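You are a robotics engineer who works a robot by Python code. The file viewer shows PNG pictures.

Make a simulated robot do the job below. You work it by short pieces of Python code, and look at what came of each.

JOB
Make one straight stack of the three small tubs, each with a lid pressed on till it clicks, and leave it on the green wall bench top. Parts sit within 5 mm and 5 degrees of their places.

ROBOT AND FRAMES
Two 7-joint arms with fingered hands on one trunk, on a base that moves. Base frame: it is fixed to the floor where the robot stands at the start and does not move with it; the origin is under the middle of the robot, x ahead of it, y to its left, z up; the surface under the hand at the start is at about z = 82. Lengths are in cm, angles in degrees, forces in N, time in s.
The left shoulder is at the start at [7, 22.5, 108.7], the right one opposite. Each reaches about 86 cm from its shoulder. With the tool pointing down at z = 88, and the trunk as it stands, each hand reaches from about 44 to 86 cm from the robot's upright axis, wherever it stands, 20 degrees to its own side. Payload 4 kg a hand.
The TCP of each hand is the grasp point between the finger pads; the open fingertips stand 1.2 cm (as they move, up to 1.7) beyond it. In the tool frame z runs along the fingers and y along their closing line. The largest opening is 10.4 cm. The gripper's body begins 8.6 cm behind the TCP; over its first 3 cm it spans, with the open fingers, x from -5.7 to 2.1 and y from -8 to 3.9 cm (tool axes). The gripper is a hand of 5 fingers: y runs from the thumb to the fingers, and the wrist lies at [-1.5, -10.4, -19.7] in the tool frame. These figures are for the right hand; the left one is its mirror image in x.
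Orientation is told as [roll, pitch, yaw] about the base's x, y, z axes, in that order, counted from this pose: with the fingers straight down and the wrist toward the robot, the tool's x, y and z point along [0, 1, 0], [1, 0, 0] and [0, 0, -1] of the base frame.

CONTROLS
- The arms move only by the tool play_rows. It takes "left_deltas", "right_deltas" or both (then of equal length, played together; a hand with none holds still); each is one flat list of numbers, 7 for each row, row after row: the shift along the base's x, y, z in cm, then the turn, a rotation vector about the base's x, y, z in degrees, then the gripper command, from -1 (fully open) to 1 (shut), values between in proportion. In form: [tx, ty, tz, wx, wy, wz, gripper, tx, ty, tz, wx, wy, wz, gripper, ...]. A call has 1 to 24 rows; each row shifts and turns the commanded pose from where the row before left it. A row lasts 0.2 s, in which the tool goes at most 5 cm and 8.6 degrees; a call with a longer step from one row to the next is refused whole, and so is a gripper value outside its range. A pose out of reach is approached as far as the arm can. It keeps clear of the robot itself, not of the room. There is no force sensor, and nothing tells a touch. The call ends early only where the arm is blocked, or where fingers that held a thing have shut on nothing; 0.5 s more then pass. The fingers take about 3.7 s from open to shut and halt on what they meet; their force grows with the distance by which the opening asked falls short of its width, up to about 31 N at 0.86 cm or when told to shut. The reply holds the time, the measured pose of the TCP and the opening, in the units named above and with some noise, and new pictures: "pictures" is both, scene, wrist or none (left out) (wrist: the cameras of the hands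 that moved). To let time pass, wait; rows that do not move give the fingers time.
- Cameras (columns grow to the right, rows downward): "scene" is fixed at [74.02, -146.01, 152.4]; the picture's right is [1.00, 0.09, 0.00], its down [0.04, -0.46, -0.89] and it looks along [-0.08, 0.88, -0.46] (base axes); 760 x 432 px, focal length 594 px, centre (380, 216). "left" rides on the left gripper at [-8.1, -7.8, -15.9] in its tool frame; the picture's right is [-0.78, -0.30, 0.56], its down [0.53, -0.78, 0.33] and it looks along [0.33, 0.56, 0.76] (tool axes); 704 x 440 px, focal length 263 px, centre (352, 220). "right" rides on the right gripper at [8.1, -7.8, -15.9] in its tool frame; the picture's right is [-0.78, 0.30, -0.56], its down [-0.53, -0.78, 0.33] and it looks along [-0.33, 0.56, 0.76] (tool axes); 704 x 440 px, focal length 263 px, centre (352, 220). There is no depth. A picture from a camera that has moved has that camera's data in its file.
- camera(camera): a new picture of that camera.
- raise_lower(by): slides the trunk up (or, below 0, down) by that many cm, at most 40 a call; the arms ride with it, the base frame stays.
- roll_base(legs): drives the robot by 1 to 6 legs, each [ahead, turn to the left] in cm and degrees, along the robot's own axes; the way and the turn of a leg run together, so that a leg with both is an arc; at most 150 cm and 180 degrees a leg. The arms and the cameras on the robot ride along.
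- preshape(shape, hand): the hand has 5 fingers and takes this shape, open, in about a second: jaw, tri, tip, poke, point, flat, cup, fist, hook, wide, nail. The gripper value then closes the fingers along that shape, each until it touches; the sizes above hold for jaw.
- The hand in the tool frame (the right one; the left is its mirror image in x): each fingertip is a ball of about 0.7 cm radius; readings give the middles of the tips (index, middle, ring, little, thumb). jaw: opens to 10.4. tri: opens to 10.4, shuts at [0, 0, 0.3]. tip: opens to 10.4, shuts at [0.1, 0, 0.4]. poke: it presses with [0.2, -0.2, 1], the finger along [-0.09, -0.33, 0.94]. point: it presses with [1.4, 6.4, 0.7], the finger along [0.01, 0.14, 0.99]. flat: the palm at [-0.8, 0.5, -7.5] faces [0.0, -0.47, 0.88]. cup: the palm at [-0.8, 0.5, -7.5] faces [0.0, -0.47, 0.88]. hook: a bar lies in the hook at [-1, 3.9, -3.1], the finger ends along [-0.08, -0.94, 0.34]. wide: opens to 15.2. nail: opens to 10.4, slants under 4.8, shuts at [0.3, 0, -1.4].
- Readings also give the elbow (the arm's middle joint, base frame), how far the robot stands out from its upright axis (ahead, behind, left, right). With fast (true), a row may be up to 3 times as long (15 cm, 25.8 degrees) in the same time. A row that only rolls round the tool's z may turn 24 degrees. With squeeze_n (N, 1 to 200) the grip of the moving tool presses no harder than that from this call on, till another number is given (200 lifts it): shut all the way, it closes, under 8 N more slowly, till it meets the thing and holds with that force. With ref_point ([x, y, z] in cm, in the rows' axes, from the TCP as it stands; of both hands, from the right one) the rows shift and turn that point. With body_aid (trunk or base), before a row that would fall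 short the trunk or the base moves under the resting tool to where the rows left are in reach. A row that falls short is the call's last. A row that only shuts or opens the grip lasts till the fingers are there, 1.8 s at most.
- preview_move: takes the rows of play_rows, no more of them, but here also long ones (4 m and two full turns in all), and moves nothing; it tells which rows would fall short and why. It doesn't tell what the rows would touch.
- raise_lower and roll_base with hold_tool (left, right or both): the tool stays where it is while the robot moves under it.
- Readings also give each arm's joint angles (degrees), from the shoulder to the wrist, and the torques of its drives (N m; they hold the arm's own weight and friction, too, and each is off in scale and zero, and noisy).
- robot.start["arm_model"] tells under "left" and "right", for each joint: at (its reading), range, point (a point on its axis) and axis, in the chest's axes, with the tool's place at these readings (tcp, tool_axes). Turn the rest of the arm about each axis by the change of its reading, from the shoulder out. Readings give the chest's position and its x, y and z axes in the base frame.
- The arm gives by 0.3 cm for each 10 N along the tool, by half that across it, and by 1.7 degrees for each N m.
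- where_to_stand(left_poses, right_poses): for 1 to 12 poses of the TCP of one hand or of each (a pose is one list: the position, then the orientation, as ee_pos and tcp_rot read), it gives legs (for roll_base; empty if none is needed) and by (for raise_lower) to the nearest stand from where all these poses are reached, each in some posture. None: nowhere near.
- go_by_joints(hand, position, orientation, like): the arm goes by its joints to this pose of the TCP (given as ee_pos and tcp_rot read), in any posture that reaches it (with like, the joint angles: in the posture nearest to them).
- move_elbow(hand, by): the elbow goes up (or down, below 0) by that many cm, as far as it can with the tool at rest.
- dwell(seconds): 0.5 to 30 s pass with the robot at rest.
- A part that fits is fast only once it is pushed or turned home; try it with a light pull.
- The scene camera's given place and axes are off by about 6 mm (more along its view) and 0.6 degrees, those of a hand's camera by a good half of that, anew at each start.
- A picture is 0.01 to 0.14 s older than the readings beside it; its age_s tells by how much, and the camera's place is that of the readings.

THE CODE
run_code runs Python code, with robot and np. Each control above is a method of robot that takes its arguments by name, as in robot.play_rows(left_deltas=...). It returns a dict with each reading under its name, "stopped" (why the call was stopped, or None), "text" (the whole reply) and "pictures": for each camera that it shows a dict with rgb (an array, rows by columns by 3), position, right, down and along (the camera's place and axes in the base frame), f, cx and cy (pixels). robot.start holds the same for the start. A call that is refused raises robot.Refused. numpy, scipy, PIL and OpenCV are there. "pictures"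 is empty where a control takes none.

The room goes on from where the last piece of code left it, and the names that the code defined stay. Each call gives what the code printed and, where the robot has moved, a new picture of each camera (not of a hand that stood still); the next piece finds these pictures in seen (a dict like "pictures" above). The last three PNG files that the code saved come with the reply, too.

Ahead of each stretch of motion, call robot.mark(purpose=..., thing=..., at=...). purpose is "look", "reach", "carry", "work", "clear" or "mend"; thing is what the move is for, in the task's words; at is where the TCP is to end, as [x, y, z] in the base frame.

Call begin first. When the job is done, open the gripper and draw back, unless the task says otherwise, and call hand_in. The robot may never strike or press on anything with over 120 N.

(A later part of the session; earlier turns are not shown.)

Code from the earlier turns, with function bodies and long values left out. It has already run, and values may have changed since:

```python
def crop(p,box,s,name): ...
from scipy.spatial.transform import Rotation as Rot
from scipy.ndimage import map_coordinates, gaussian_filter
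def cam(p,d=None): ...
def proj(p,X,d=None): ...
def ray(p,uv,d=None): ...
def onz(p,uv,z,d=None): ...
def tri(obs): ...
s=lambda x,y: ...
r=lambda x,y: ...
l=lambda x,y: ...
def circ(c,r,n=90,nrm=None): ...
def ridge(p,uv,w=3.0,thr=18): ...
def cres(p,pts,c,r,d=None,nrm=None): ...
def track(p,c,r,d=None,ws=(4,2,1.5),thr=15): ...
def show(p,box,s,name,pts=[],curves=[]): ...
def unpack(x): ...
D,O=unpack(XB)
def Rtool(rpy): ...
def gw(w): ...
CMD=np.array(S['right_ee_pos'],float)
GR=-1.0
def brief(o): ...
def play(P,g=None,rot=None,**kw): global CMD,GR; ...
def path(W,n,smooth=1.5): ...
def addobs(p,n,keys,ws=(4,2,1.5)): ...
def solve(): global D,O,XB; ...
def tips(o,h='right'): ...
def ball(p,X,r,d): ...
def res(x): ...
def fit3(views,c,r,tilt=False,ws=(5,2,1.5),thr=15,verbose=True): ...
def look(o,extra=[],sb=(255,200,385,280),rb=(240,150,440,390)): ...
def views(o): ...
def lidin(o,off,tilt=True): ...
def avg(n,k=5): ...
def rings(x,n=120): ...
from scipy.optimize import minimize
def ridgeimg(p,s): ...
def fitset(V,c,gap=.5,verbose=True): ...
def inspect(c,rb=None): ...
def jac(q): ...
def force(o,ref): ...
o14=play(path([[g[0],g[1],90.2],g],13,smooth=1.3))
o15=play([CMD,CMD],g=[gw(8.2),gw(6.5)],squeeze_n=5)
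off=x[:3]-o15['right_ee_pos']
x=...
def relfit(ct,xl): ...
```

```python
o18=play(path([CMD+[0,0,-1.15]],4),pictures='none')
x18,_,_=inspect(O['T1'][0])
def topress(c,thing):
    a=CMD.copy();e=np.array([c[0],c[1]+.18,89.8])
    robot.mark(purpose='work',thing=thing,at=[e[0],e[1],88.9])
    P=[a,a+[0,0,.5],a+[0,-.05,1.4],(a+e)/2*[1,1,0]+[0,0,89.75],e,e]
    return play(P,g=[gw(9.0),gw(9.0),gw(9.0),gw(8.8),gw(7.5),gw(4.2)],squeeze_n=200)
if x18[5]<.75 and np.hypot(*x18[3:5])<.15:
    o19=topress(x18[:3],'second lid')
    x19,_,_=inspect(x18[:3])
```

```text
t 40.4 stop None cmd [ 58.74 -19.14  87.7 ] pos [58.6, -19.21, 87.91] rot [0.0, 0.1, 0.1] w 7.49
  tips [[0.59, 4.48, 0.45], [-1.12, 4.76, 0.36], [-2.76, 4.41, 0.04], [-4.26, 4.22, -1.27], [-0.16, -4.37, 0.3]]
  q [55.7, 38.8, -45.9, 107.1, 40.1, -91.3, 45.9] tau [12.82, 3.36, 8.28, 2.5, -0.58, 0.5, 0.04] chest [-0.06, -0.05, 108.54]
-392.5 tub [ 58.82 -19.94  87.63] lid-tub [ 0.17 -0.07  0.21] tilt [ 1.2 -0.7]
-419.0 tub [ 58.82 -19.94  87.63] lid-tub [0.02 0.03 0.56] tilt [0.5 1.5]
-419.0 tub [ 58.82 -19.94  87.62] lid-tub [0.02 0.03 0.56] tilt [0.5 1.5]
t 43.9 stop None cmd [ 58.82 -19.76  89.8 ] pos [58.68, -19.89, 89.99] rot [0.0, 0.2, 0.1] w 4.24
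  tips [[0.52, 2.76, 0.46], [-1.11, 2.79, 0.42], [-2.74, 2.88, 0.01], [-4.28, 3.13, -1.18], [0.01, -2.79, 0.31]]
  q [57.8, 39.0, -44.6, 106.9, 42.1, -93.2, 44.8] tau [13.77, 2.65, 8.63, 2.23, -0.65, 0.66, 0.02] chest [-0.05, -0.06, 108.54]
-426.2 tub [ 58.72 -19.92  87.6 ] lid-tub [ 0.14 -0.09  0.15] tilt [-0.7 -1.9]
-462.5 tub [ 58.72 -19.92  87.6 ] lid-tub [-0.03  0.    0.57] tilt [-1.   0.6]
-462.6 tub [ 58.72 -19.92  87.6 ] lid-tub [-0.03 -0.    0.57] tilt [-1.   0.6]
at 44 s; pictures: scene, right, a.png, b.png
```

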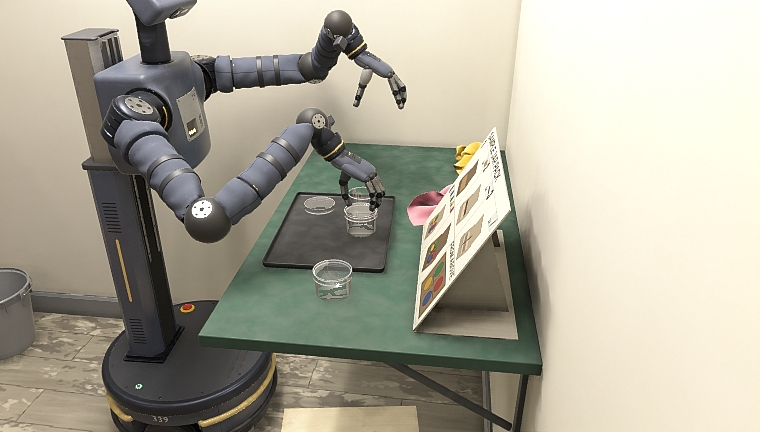

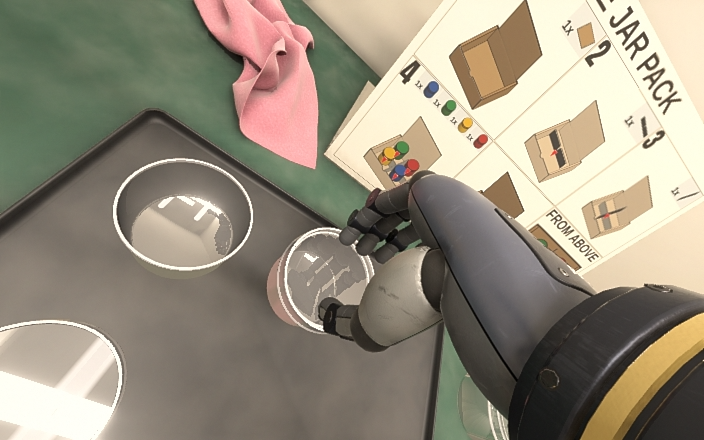

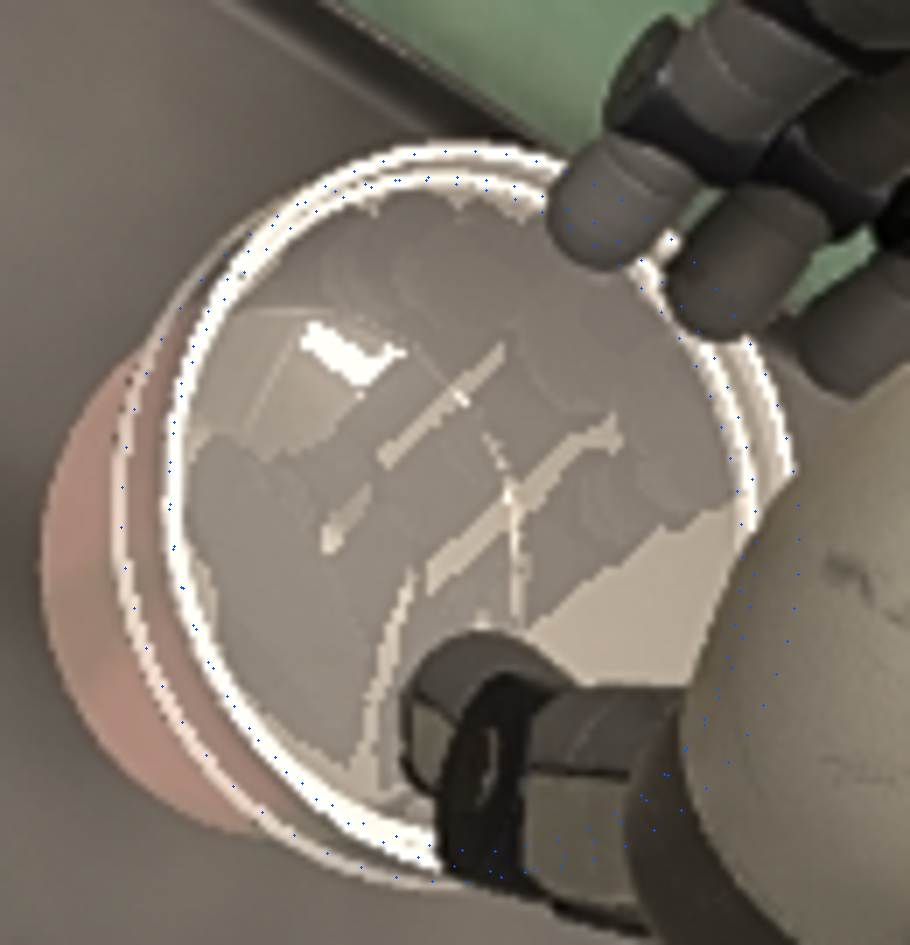

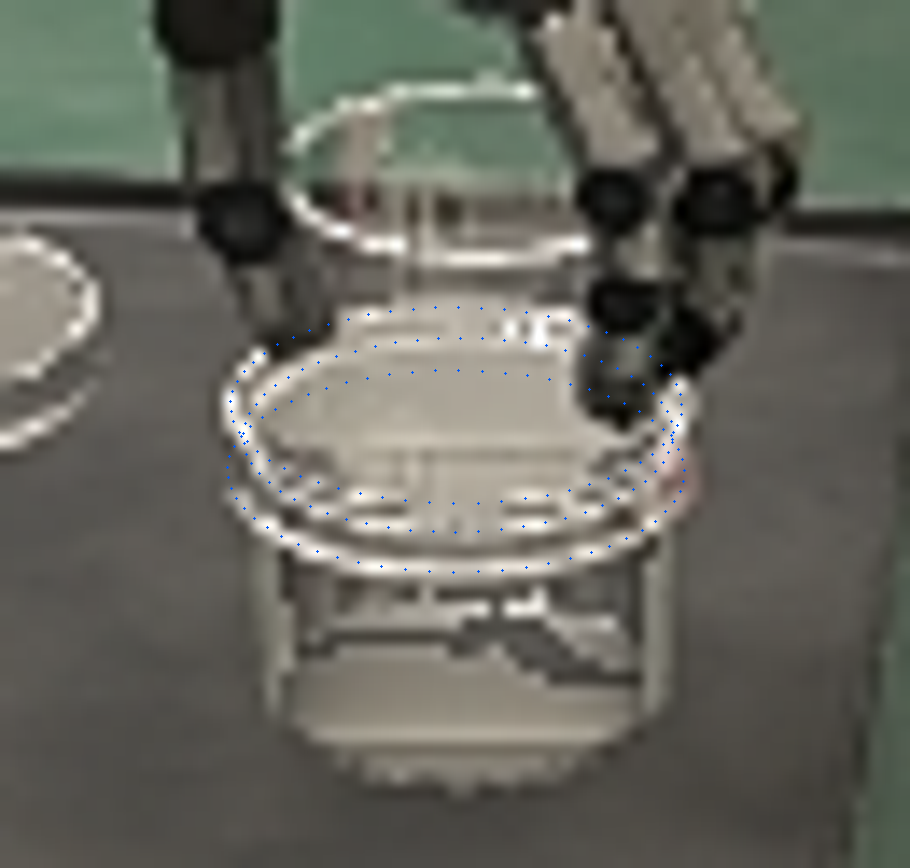

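```python
def press(c,ref):
    e=np.array([c[0]+.05,c[1]+.22,0])
    o=play([e+[0,0,z] for z in(89.3,88.9,88.4,87.9,87.4,87.05)],pictures='none')
    print('force',force(o,ref))
    return o
def unpress(c,thing):
    robot.mark(purpose='reach',thing=thing,at=[c[0],c[1]+.68,87.8])
    e=np.array([c[0]+.05,c[1]+.22,0])
    return play([e+[0,0,87.8],e+[0,0,88.8],e+[0,.1,89.45],e+[0,.4,89.6]],g=[GR,GR,GR,gw(4.8)])
o20=press(x19,o19)
x20,_,_=inspect(x19[:3])
if x20[5]<.5:
    o21=unpress(x19,'second tub with its lid')
    x21,_,_=inspect(x19[:3])
```

```text
t 45.5 stop None cmd [ 58.77 -19.7   87.05] pos [58.8, -19.58, 88.85] rot [0.5, -0.7, 0.0] w 4.25
  tips [[0.52, 2.76, 0.46], [-1.11, 2.79, 0.42], [-2.74, 2.88, 0.01], [-4.28, 3.13, -1.18], [-0.03, -2.92, 0.24]]
  q [56.4, 39.6, -45.4, 106.9, 41.1, -90.7, 45.6] tau [1.07, 3.14, -4.36, -0.86, 1.41, -1.42, -0.21] chest [-0.31, 0.07, 108.75]
force [ -1.5   1.7 -26.7]
-433.6 tub [ 58.73 -19.82  87.55] lid-tub [0.03 0.   0.42] tilt [-0.6  0.3]
-433.5 tub [ 58.73 -19.82  87.56] lid-tub [0.04 0.   0.41] tilt [-0.6  0.3]
-433.6 tub [ 58.73 -19.82  87.55] lid-tub [0.03 0.01 0.42] tilt [-0.6  0.3]
t 46.8 stop None cmd [ 58.77 -19.3   89.6 ] pos [58.7, -19.24, 89.74] rot [0.0, 0.1, 0.1] w 4.71
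  tips [[0.66, 3.08, 0.27], [-1.07, 3.13, 0.36], [-2.65, 3.18, -0.02], [-4.29, 3.32, -1.19], [0.0, -3.2, 0.28]]
  q [57.8, 38.7, -45.5, 107.0, 41.7, -93.1, 45.7] tau [13.37, 3.25, 8.68, 2.13, -0.69, 0.71, 0.02] chest [-0.05, -0.03, 108.74]
-426.8 tub [ 58.8  -19.7   87.57] lid-tub [ 0.02 -0.01  0.4 ] tilt [ 0.1 -0.4]
-426.7 tub [ 58.8  -19.7   87.57] lid-tub [ 0.02 -0.02  0.4 ] tilt [-0.1 -0.5]
-426.8 tub [ 58.8  -19.7   87.57] lid-tub [ 0.02 -0.01  0.4 ] tilt [ 0.  -0.4]
at 47 s; pictures: scene, right, a.png, b.png
```

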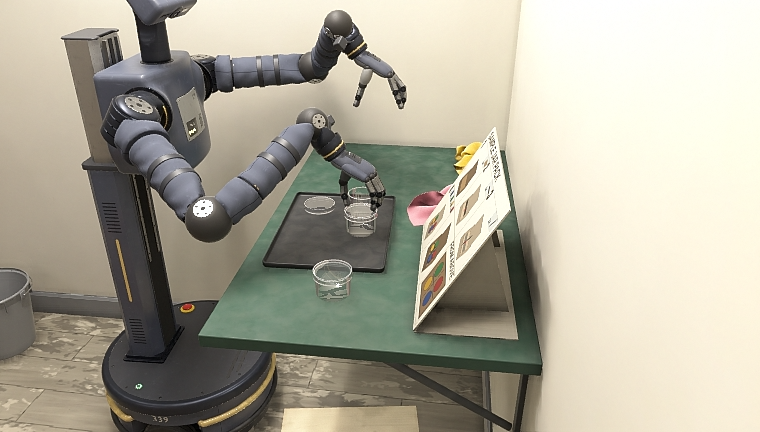

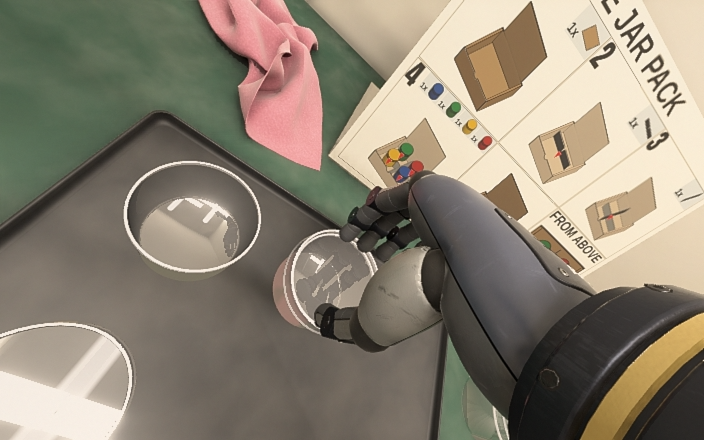

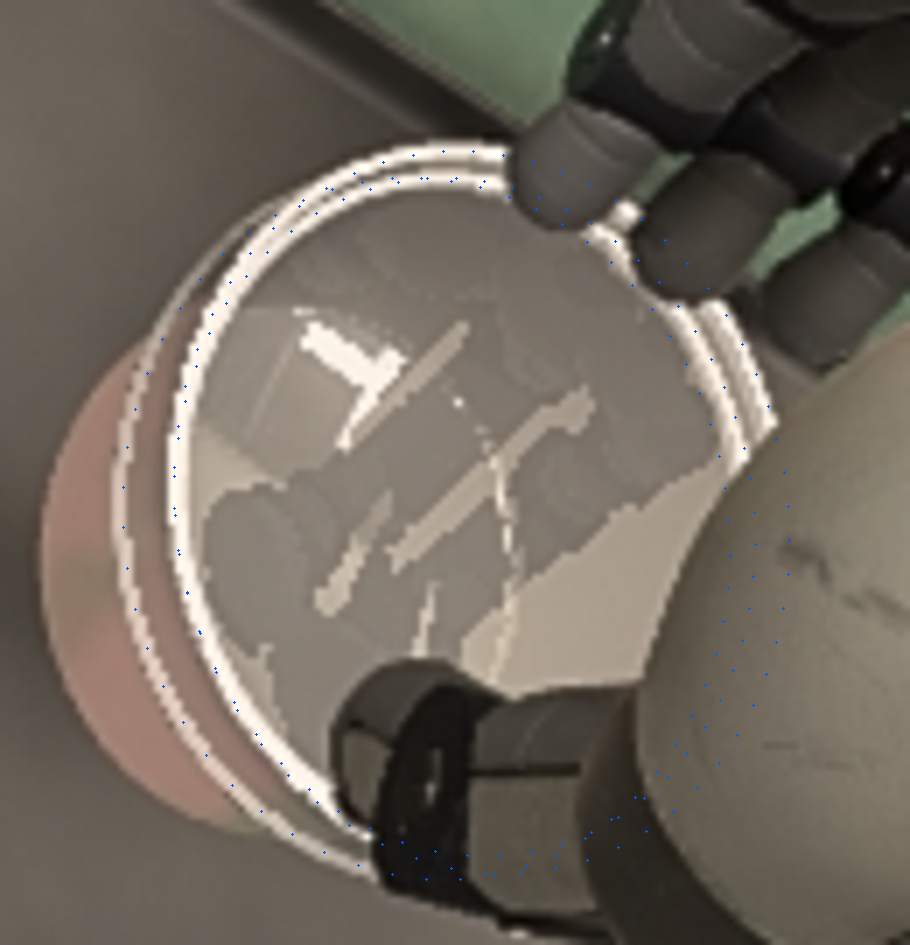

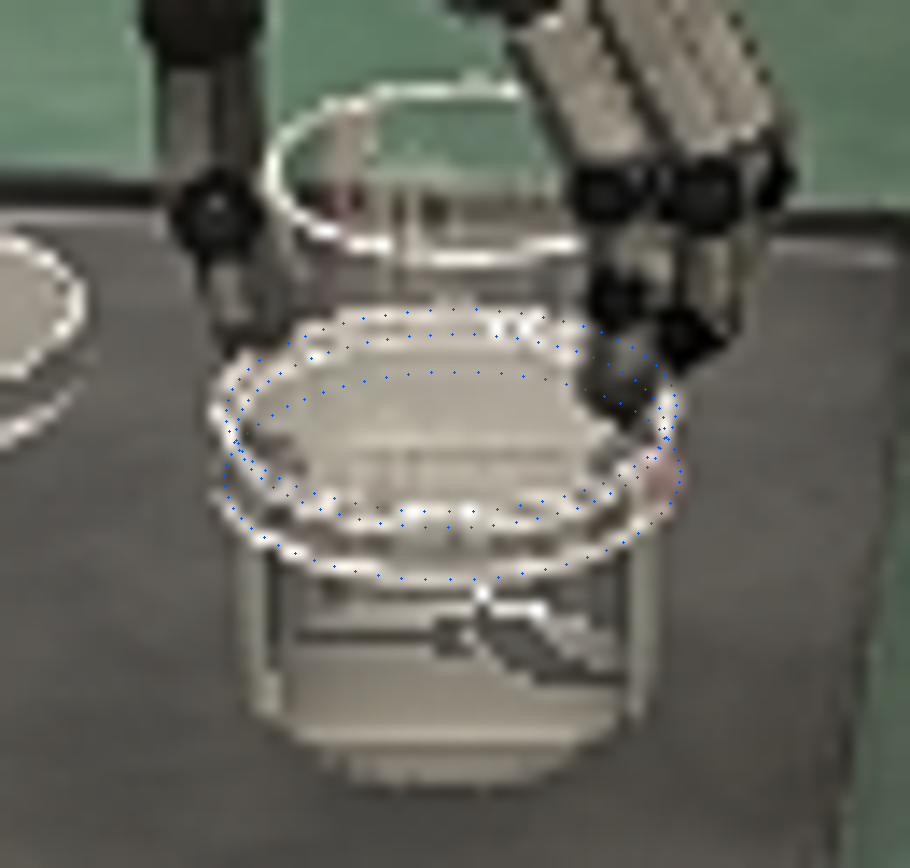

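```python
def griplift(c,thing,at,dz=2.6):
    g0=np.array([c[0],c[1]+.66,87.7])
    play([CMD,g0+[0,0,1.5],g0+[0,0,.6],g0,g0,g0],g=[gw(9.0),gw(9.0),gw(9.0),gw(9.0),gw(8.2),gw(6.5)],squeeze_n=6,pictures='none')
    robot.mark(purpose='carry',thing=thing,at=at)
    o=play(path([g0+[0,0,dz]],4))
    x,_,_=inspect(np.array(o['right_ee_pos'])+[.05,-.66,-.25]);print('tub-TCP',np.round(x[:3]-o['right_ee_pos'],2))
    return o,x
o22,x22=griplift([58.78,-19.76],'second tub with its lid',[55.95,-45.35,93.05])
```

```text
t 50.0 stop None cmd [ 58.78 -19.1   87.7 ] pos [58.72, -19.12, 87.74] rot [0.0, 0.2, 0.1] w 7.94
  tips [[0.57, 4.33, 0.41], [-1.03, 4.54, 0.37], [-2.6, 4.26, 0.17], [-4.32, 4.21, -1.28], [0.03, -4.59, 0.39]]
  q [55.6, 38.8, -46.2, 106.9, 40.0, -90.9, 46.1] tau [13.93, 2.6, 8.82, 2.34, -0.61, 0.6, 0.0] chest [-0.06, -0.03, 108.75]
t 51.3 stop None cmd [ 58.78 -19.1   90.3 ] pos [58.61, -19.03, 90.37] rot [0.0, 0.2, 0.1] w 7.93
  tips [[0.57, 4.33, 0.41], [-1.03, 4.54, 0.37], [-2.6, 4.26, 0.17], [-4.32, 4.21, -1.28], [0.03, -4.59, 0.39]]
  q [58.4, 38.3, -45.1, 107.0, 41.9, -94.0, 45.6] tau [13.84, 3.15, 8.92, 2.14, -0.6, 0.8, -0.03] chest [-0.06, -0.03, 108.75]
-428.6 tub [ 58.78 -19.82  90.19] lid-tub [0.   0.01 0.42] tilt [ 0.4 -0.6]
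-428.6 tub [ 58.78 -19.82  90.18] lid-tub [0.   0.01 0.42] tilt [ 0.4 -0.6]
-428.6 tub [ 58.78 -19.82  90.18] lid-tub [0.   0.01 0.42] tilt [ 0.4 -0.6]
tub-TCP [ 0.17 -0.79 -0.19]
at 51 s; pictures: scene, right, a.png, b.png
```

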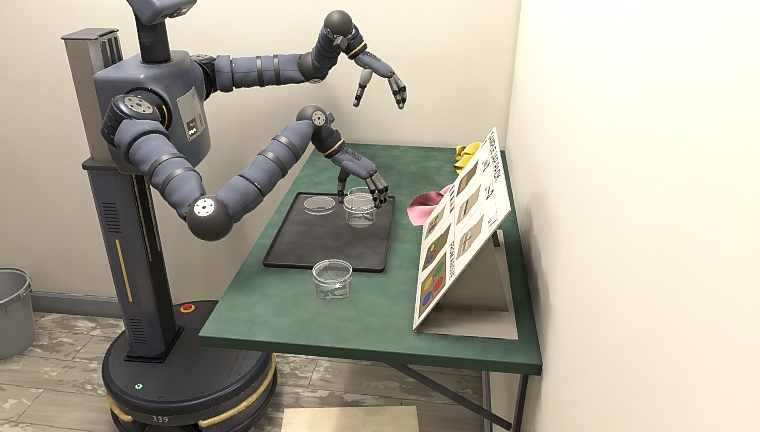

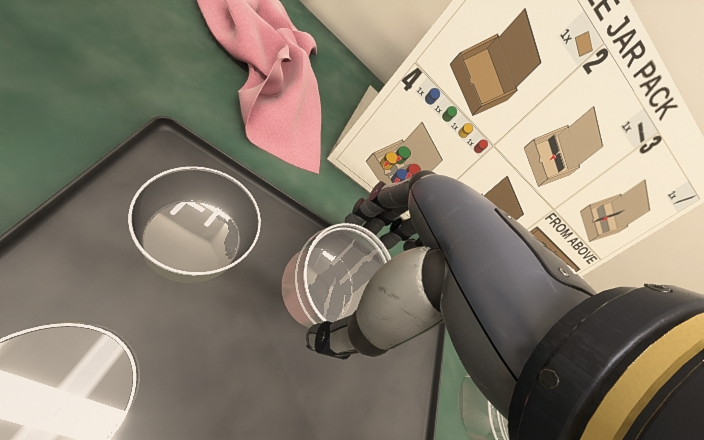

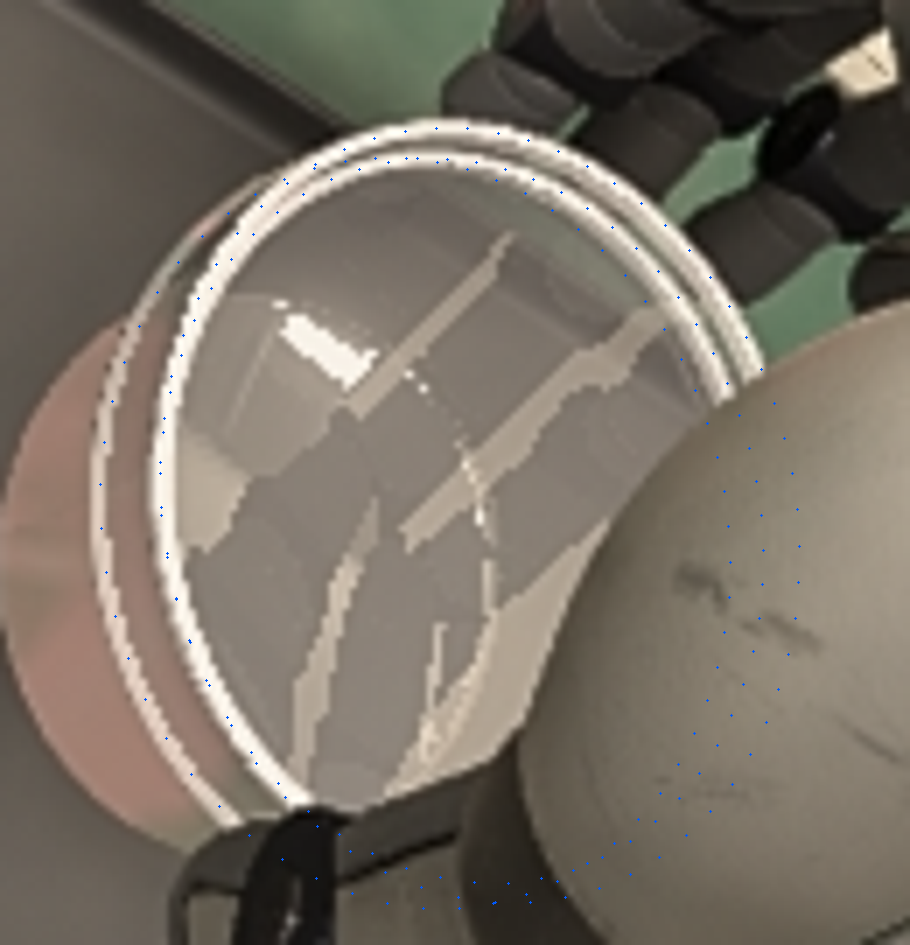

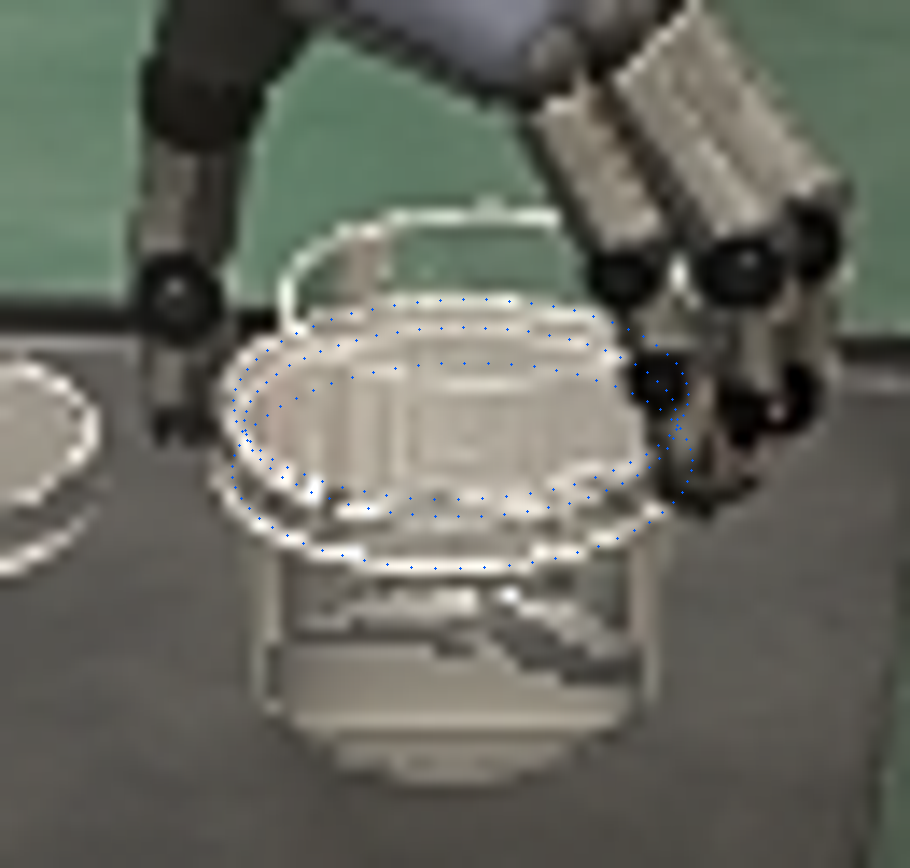

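```python
o23=play(path([[57.6,-31,95.3],[55.95,-45.3,95.5],[55.95,-45.3,93.55]],13,smooth=1.0))
x23,ar,as_=inspect(np.array(o23['right_ee_pos'])+[.08,-.75,-.2])
B=np.array([56.0,-46.02,87.15])
cu=[*rings(np.r_[B+[0,0,.44],0,0],60),circ(x23[:3]-[0,0,5.15],3.4,60)]
show(ar,(260,205,400,345),7,'c.png',[],[proj(ar,c,D['right']) for c in cu])
show(as_,(300,225,370,310),12,'b.png',[],[proj(as_,c,D['scene']) for c in cu+list(rings(np.r_[x23[:3]+x23[3:6],0,0],60))])
```

```text
t 54.3 stop None cmd [ 55.95 -45.3   93.55] pos [55.91, -45.29, 93.55] rot [0.0, 0.2, 0.1] w 7.76
  tips [[0.54, 4.29, 0.44], [-1.03, 4.54, 0.37], [-2.73, 4.2, -0.07], [-4.33, 4.11, -1.3], [0.0, -4.64, 0.38]]
  q [47.4, 69.2, -26.7, 96.2, 67.6, -77.7, 15.4] tau [10.78, 9.04, 9.66, 1.4, -0.33, 1.01, -0.03] chest [-0.07, -0.04, 108.71]
-421.0 tub [ 55.89 -46.15  93.51] lid-tub [ 0.19 -0.07  0.09] tilt [-0.3 -0.5]
-444.9 tub [ 55.89 -46.15  93.51] lid-tub [-0.01  0.03  0.44] tilt [0.7 0.5]
-444.9 tub [ 55.89 -46.15  93.5 ] lid-tub [-0.01  0.03  0.44] tilt [0.7 0.5]
at 54 s; pictures: scene, right, a.png, c.png, b.png
```

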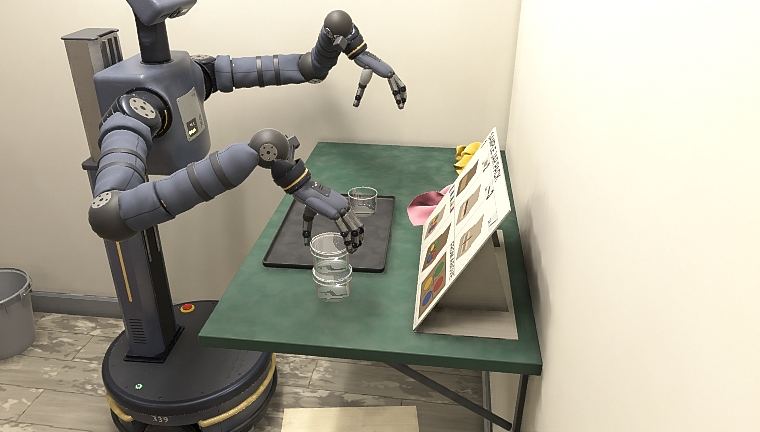

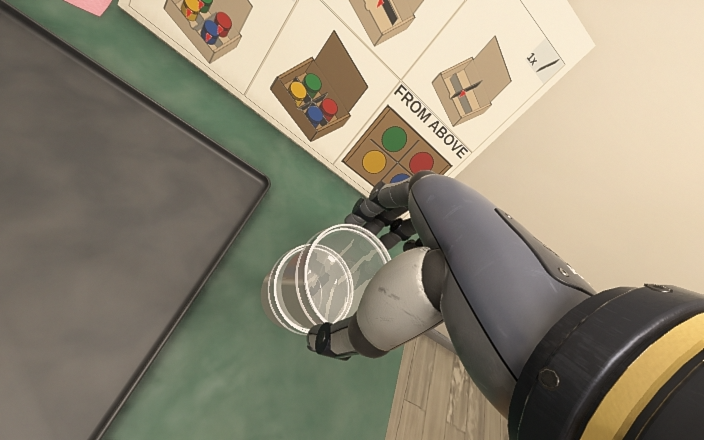

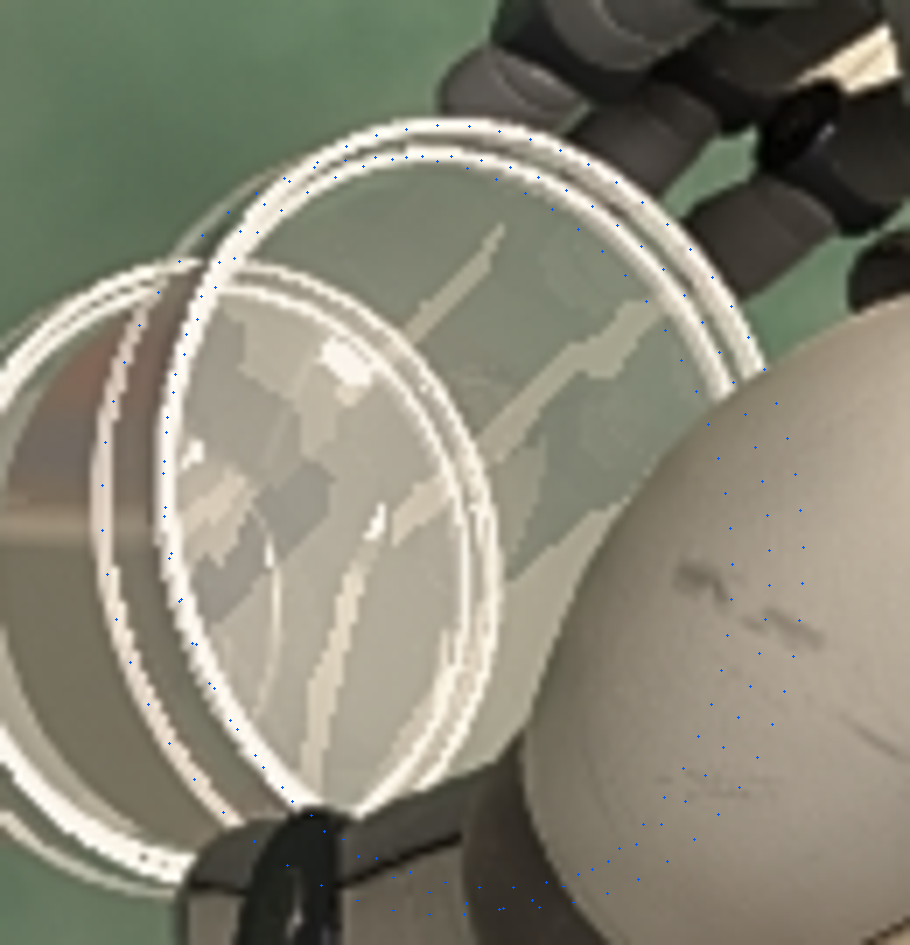

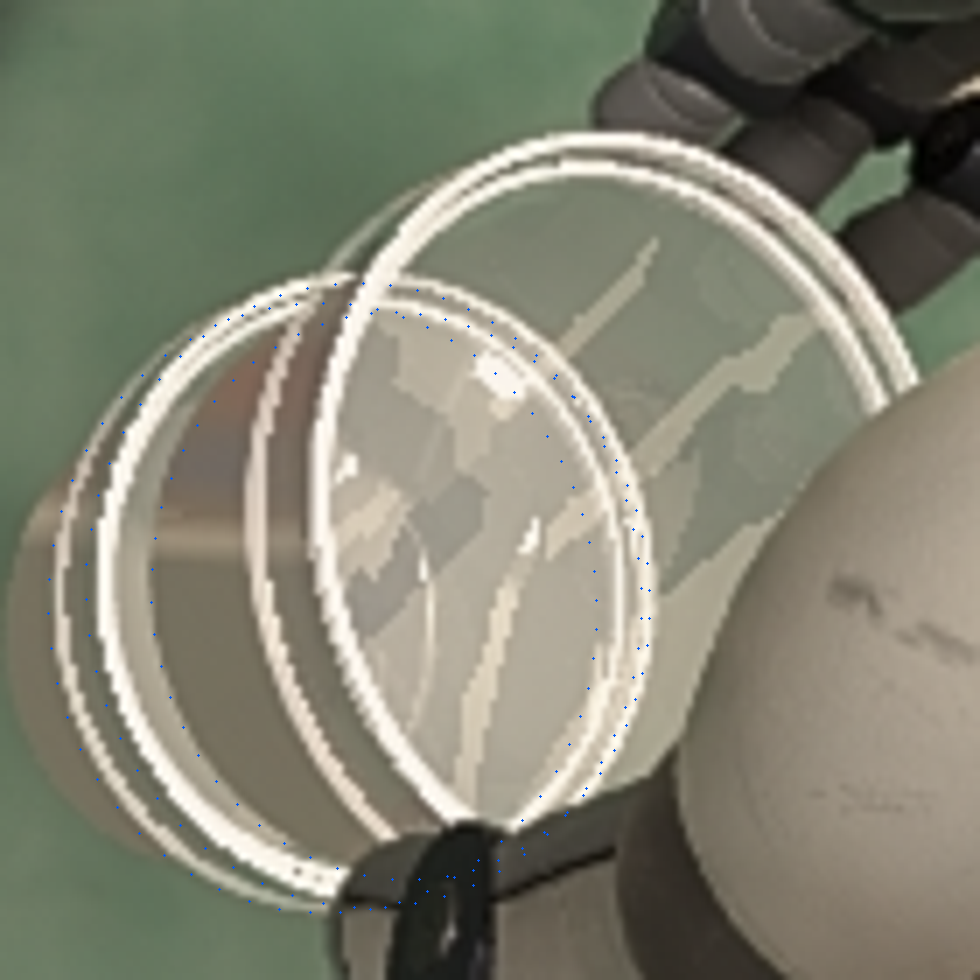

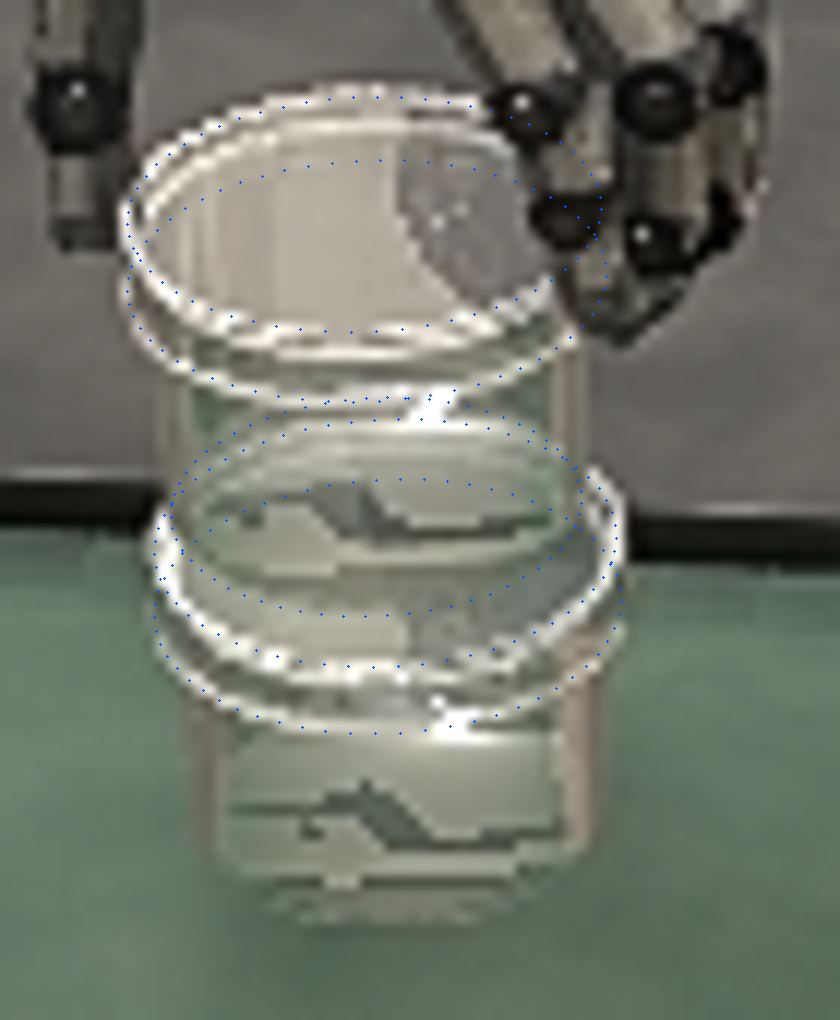

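```python
def unit(c,tilt=(0,0),n=120):
    Rm=Rot.from_rotvec(np.radians([tilt[0],tilt[1],0]))
    return [circ(c,3.66,n,tilt),*rings(np.r_[c+Rm.apply([0,0,.43]),tilt],n)]
def stackfit(C,V=None,fixed=1):
    """C: tub ring centres, the lowest is held fixed; the hand camera may shift"""
    V=V or [(avg('right',4),'right'),(avg('scene',4),'scene')]
    I=[ridgeimg(p,1.0 if n=='right' else .8) for p,n in V];C=np.array(C,float);m=len(C)-fixed
    def cs(x): return np.vstack([C[:fixed],x[3:].reshape(m,3)])
    def f(x):
        s=0;cu=np.vstack([k for c in cs(x) for k in unit(c)])
        for (p,n),im in zip(V,I):
            uv=proj(p,cu+(x[:3] if n=='right' else 0),D[n])-.5;s+=map_coordinates(im,[uv[:,1],uv[:,0]],order=1).sum()/120
        return -s+30*(x[:3]**2).sum()
    rng=np.random.default_rng(0)
    rs=sorted([minimize(f,np.r_[0,0,0,C[fixed:].ravel()]+rng.normal(0,.04,3+3*m),method='Powell',options=dict(xtol=1e-3,ftol=1e-6,direc=np.eye(3+3*m)*.03)) for i in range(4)],key=lambda r_:r_.fun)
    for r_ in rs[:2]: print(round(r_.fun,1),'camshift',np.round(r_.x[:3],2),'rel',np.round(cs(r_.x)[1:]-C[0],2).tolist())
    x=rs[0].x;cu=np.vstack([k for c in cs(x) for k in unit(c,n=50)])
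    u=proj(V[0][0],cu+x[:3],D['right']);lo=u.min(0).astype(int)-20;hi=u.max(0).astype(int)+12
    show(V[0][0],(*lo,*hi),6,'a.png',[],[u])
    show(V[1][0],(295,190,370,310),9,'b.png',[],[proj(V[1][0],cu,D['scene'])])
    return cs(x)
cs=stackfit([B,x23[:3]])
```

```text
-939.9 camshift [ 0.19 -0.14 -0.12] rel [[-0.18, -0.01, 6.29]]
-939.9 camshift [ 0.19 -0.14 -0.12] rel [[-0.18, -0.02, 6.29]]
at 54 s; pictures: a.png, b.png
```

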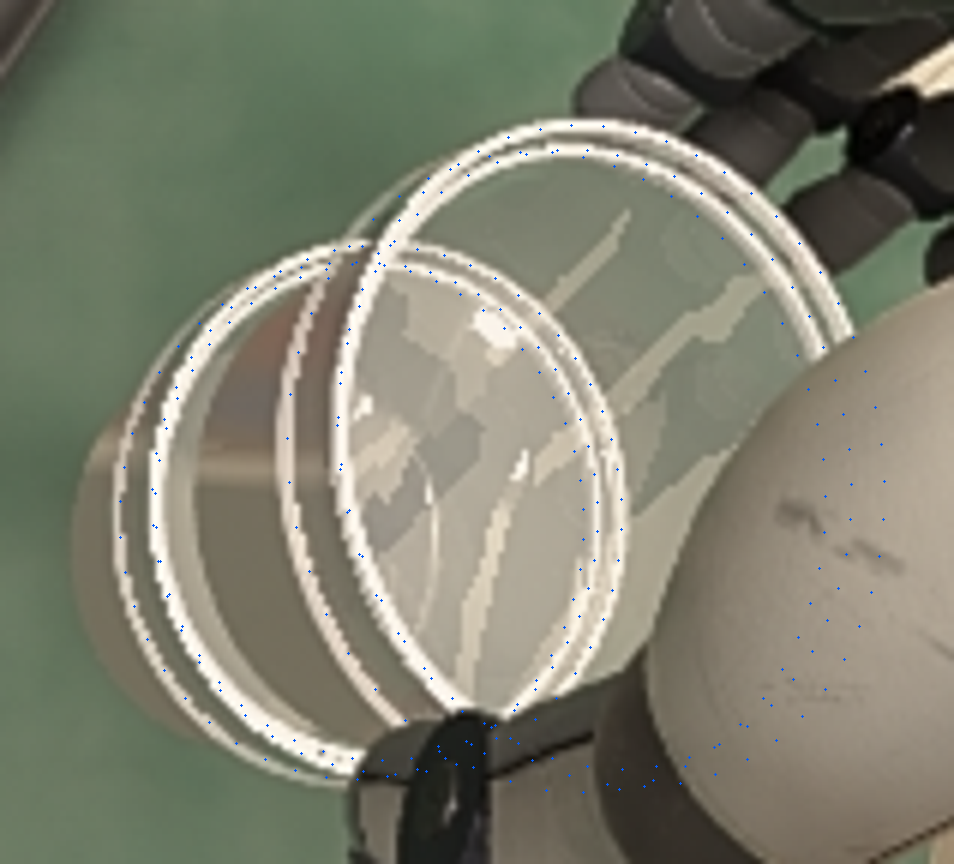

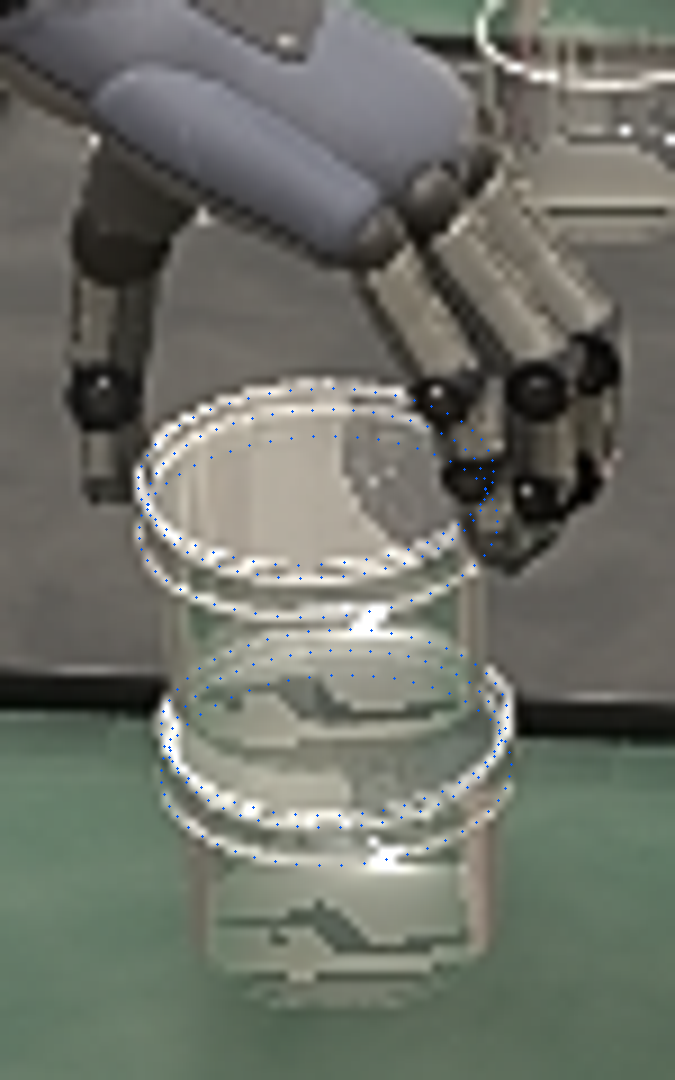

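```python
o24=play([CMD+[.14,0,-.2],CMD+[.18,0,-.5],CMD+[.18,0,-.8]],pictures='none')
cs=stackfit([B,B+[0,0,5.6]])
```

```text
t 55.1 stop None cmd [ 56.13 -45.3   92.75] pos [56.07, -45.3, 92.86] rot [0.0, 0.2, 0.1] w 7.76
  tips [[0.54, 4.29, 0.44], [-1.03, 4.54, 0.37], [-2.73, 4.2, -0.07], [-4.33, 4.11, -1.3], [0.0, -4.64, 0.38]]
  q [46.5, 69.0, -27.0, 95.9, 67.1, -76.6, 15.3] tau [10.01, 9.27, 9.94, 1.67, -0.27, 1.03, 0.04] chest [-0.06, -0.04, 108.71]
-928.5 camshift [ 0.14  0.09 -0.21] rel [[0.04, -0.07, 5.48]]
-928.5 camshift [ 0.14  0.09 -0.21] rel [[0.04, -0.07, 5.48]]
at 55 s; pictures: scene, right, a.png, b.png
```

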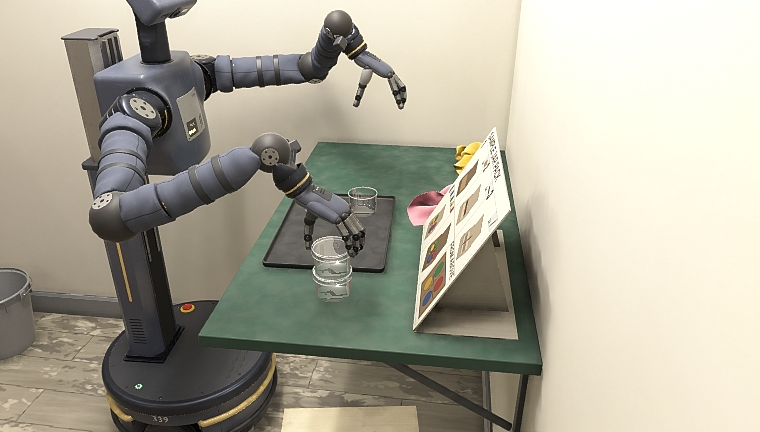

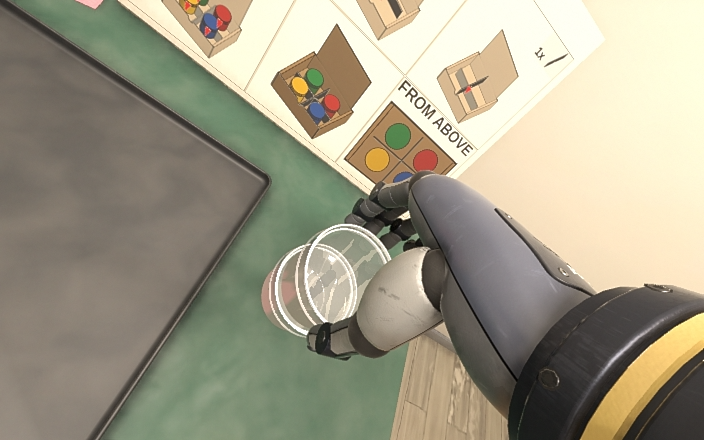

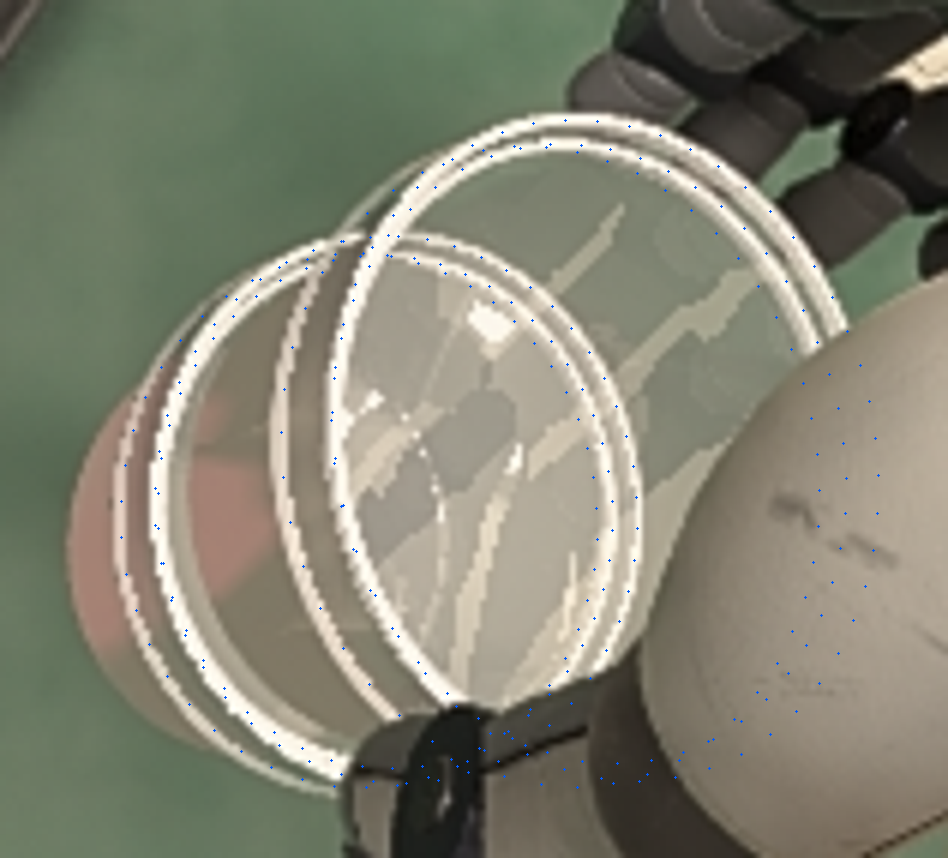

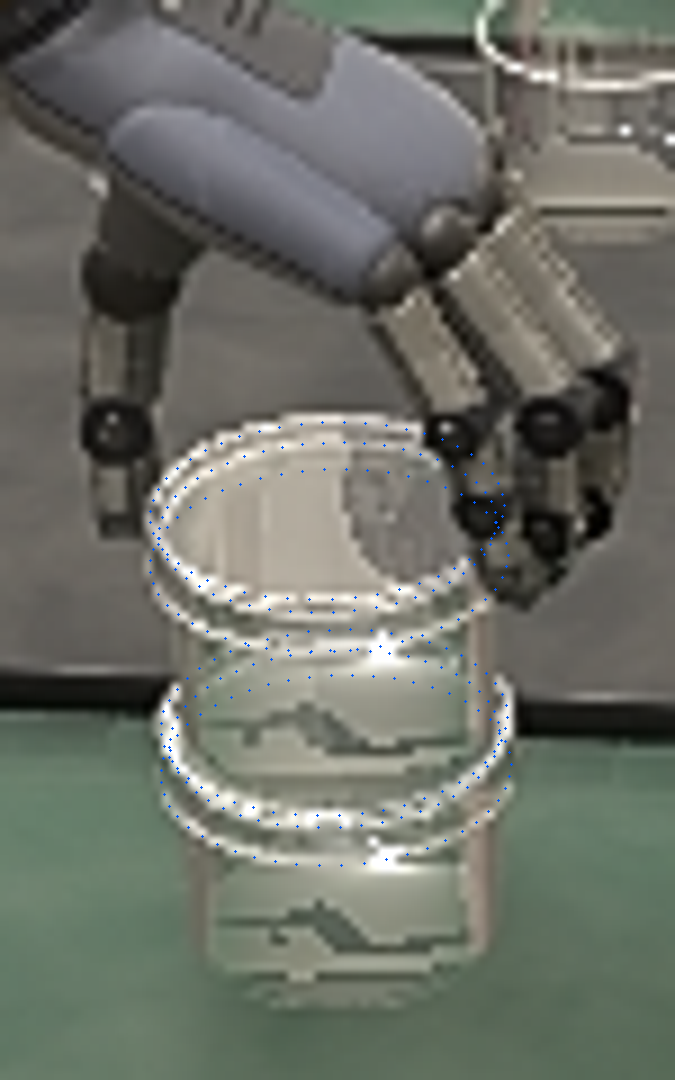

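```python
a=CMD+[0,0,-.12]
robot.mark(purpose='clear',thing='second tub with its lid',at=(a+[0,0,3.2]).tolist())
o25=play([a,a,a+[0,0,.7],a+[0,0,1.9],a+[0,0,3.2]],g=[GR]+[gw(9.0)]*4)
cs=stackfit([B,B+[0,0,5.45]])
x25,_,_=inspect(cs[1])
```

```text
t 57.1 stop None cmd [ 56.13 -45.3   95.83] pos [56.12, -45.25, 95.9] rot [0.0, 0.2, 0.1] w 9.0
  tips [[0.54, 5.17, 0.34], [-1.12, 5.22, 0.35], [-2.85, 5.15, 0.08], [-4.29, 4.93, -1.52], [-0.02, -5.17, 0.36]]
  q [51.4, 67.9, -26.6, 95.1, 67.5, -81.7, 14.6] tau [10.66, 7.97, 9.32, 1.39, -0.29, 0.84, -0.02] chest [-0.07, -0.03, 108.71]
-1029.5 camshift [ 0.12 -0.09  0.04] rel [[-0.01, 0.05, 5.4]]
-1029.5 camshift [ 0.12 -0.09  0.04] rel [[-0.01, 0.05, 5.4]]
-483.5 tub [ 56.07 -46.07  92.62] lid-tub [ 0.   -0.    0.44] tilt [-0.3  0.1]
-483.6 tub [ 56.07 -46.06  92.61] lid-tub [ 0.   -0.01  0.44] tilt [-0.3  0.1]
-483.6 tub [ 56.07 -46.06  92.61] lid-tub [ 0.   -0.01  0.45] tilt [-0.3  0.1]
at 57 s; pictures: scene, right, a.png, b.png
```

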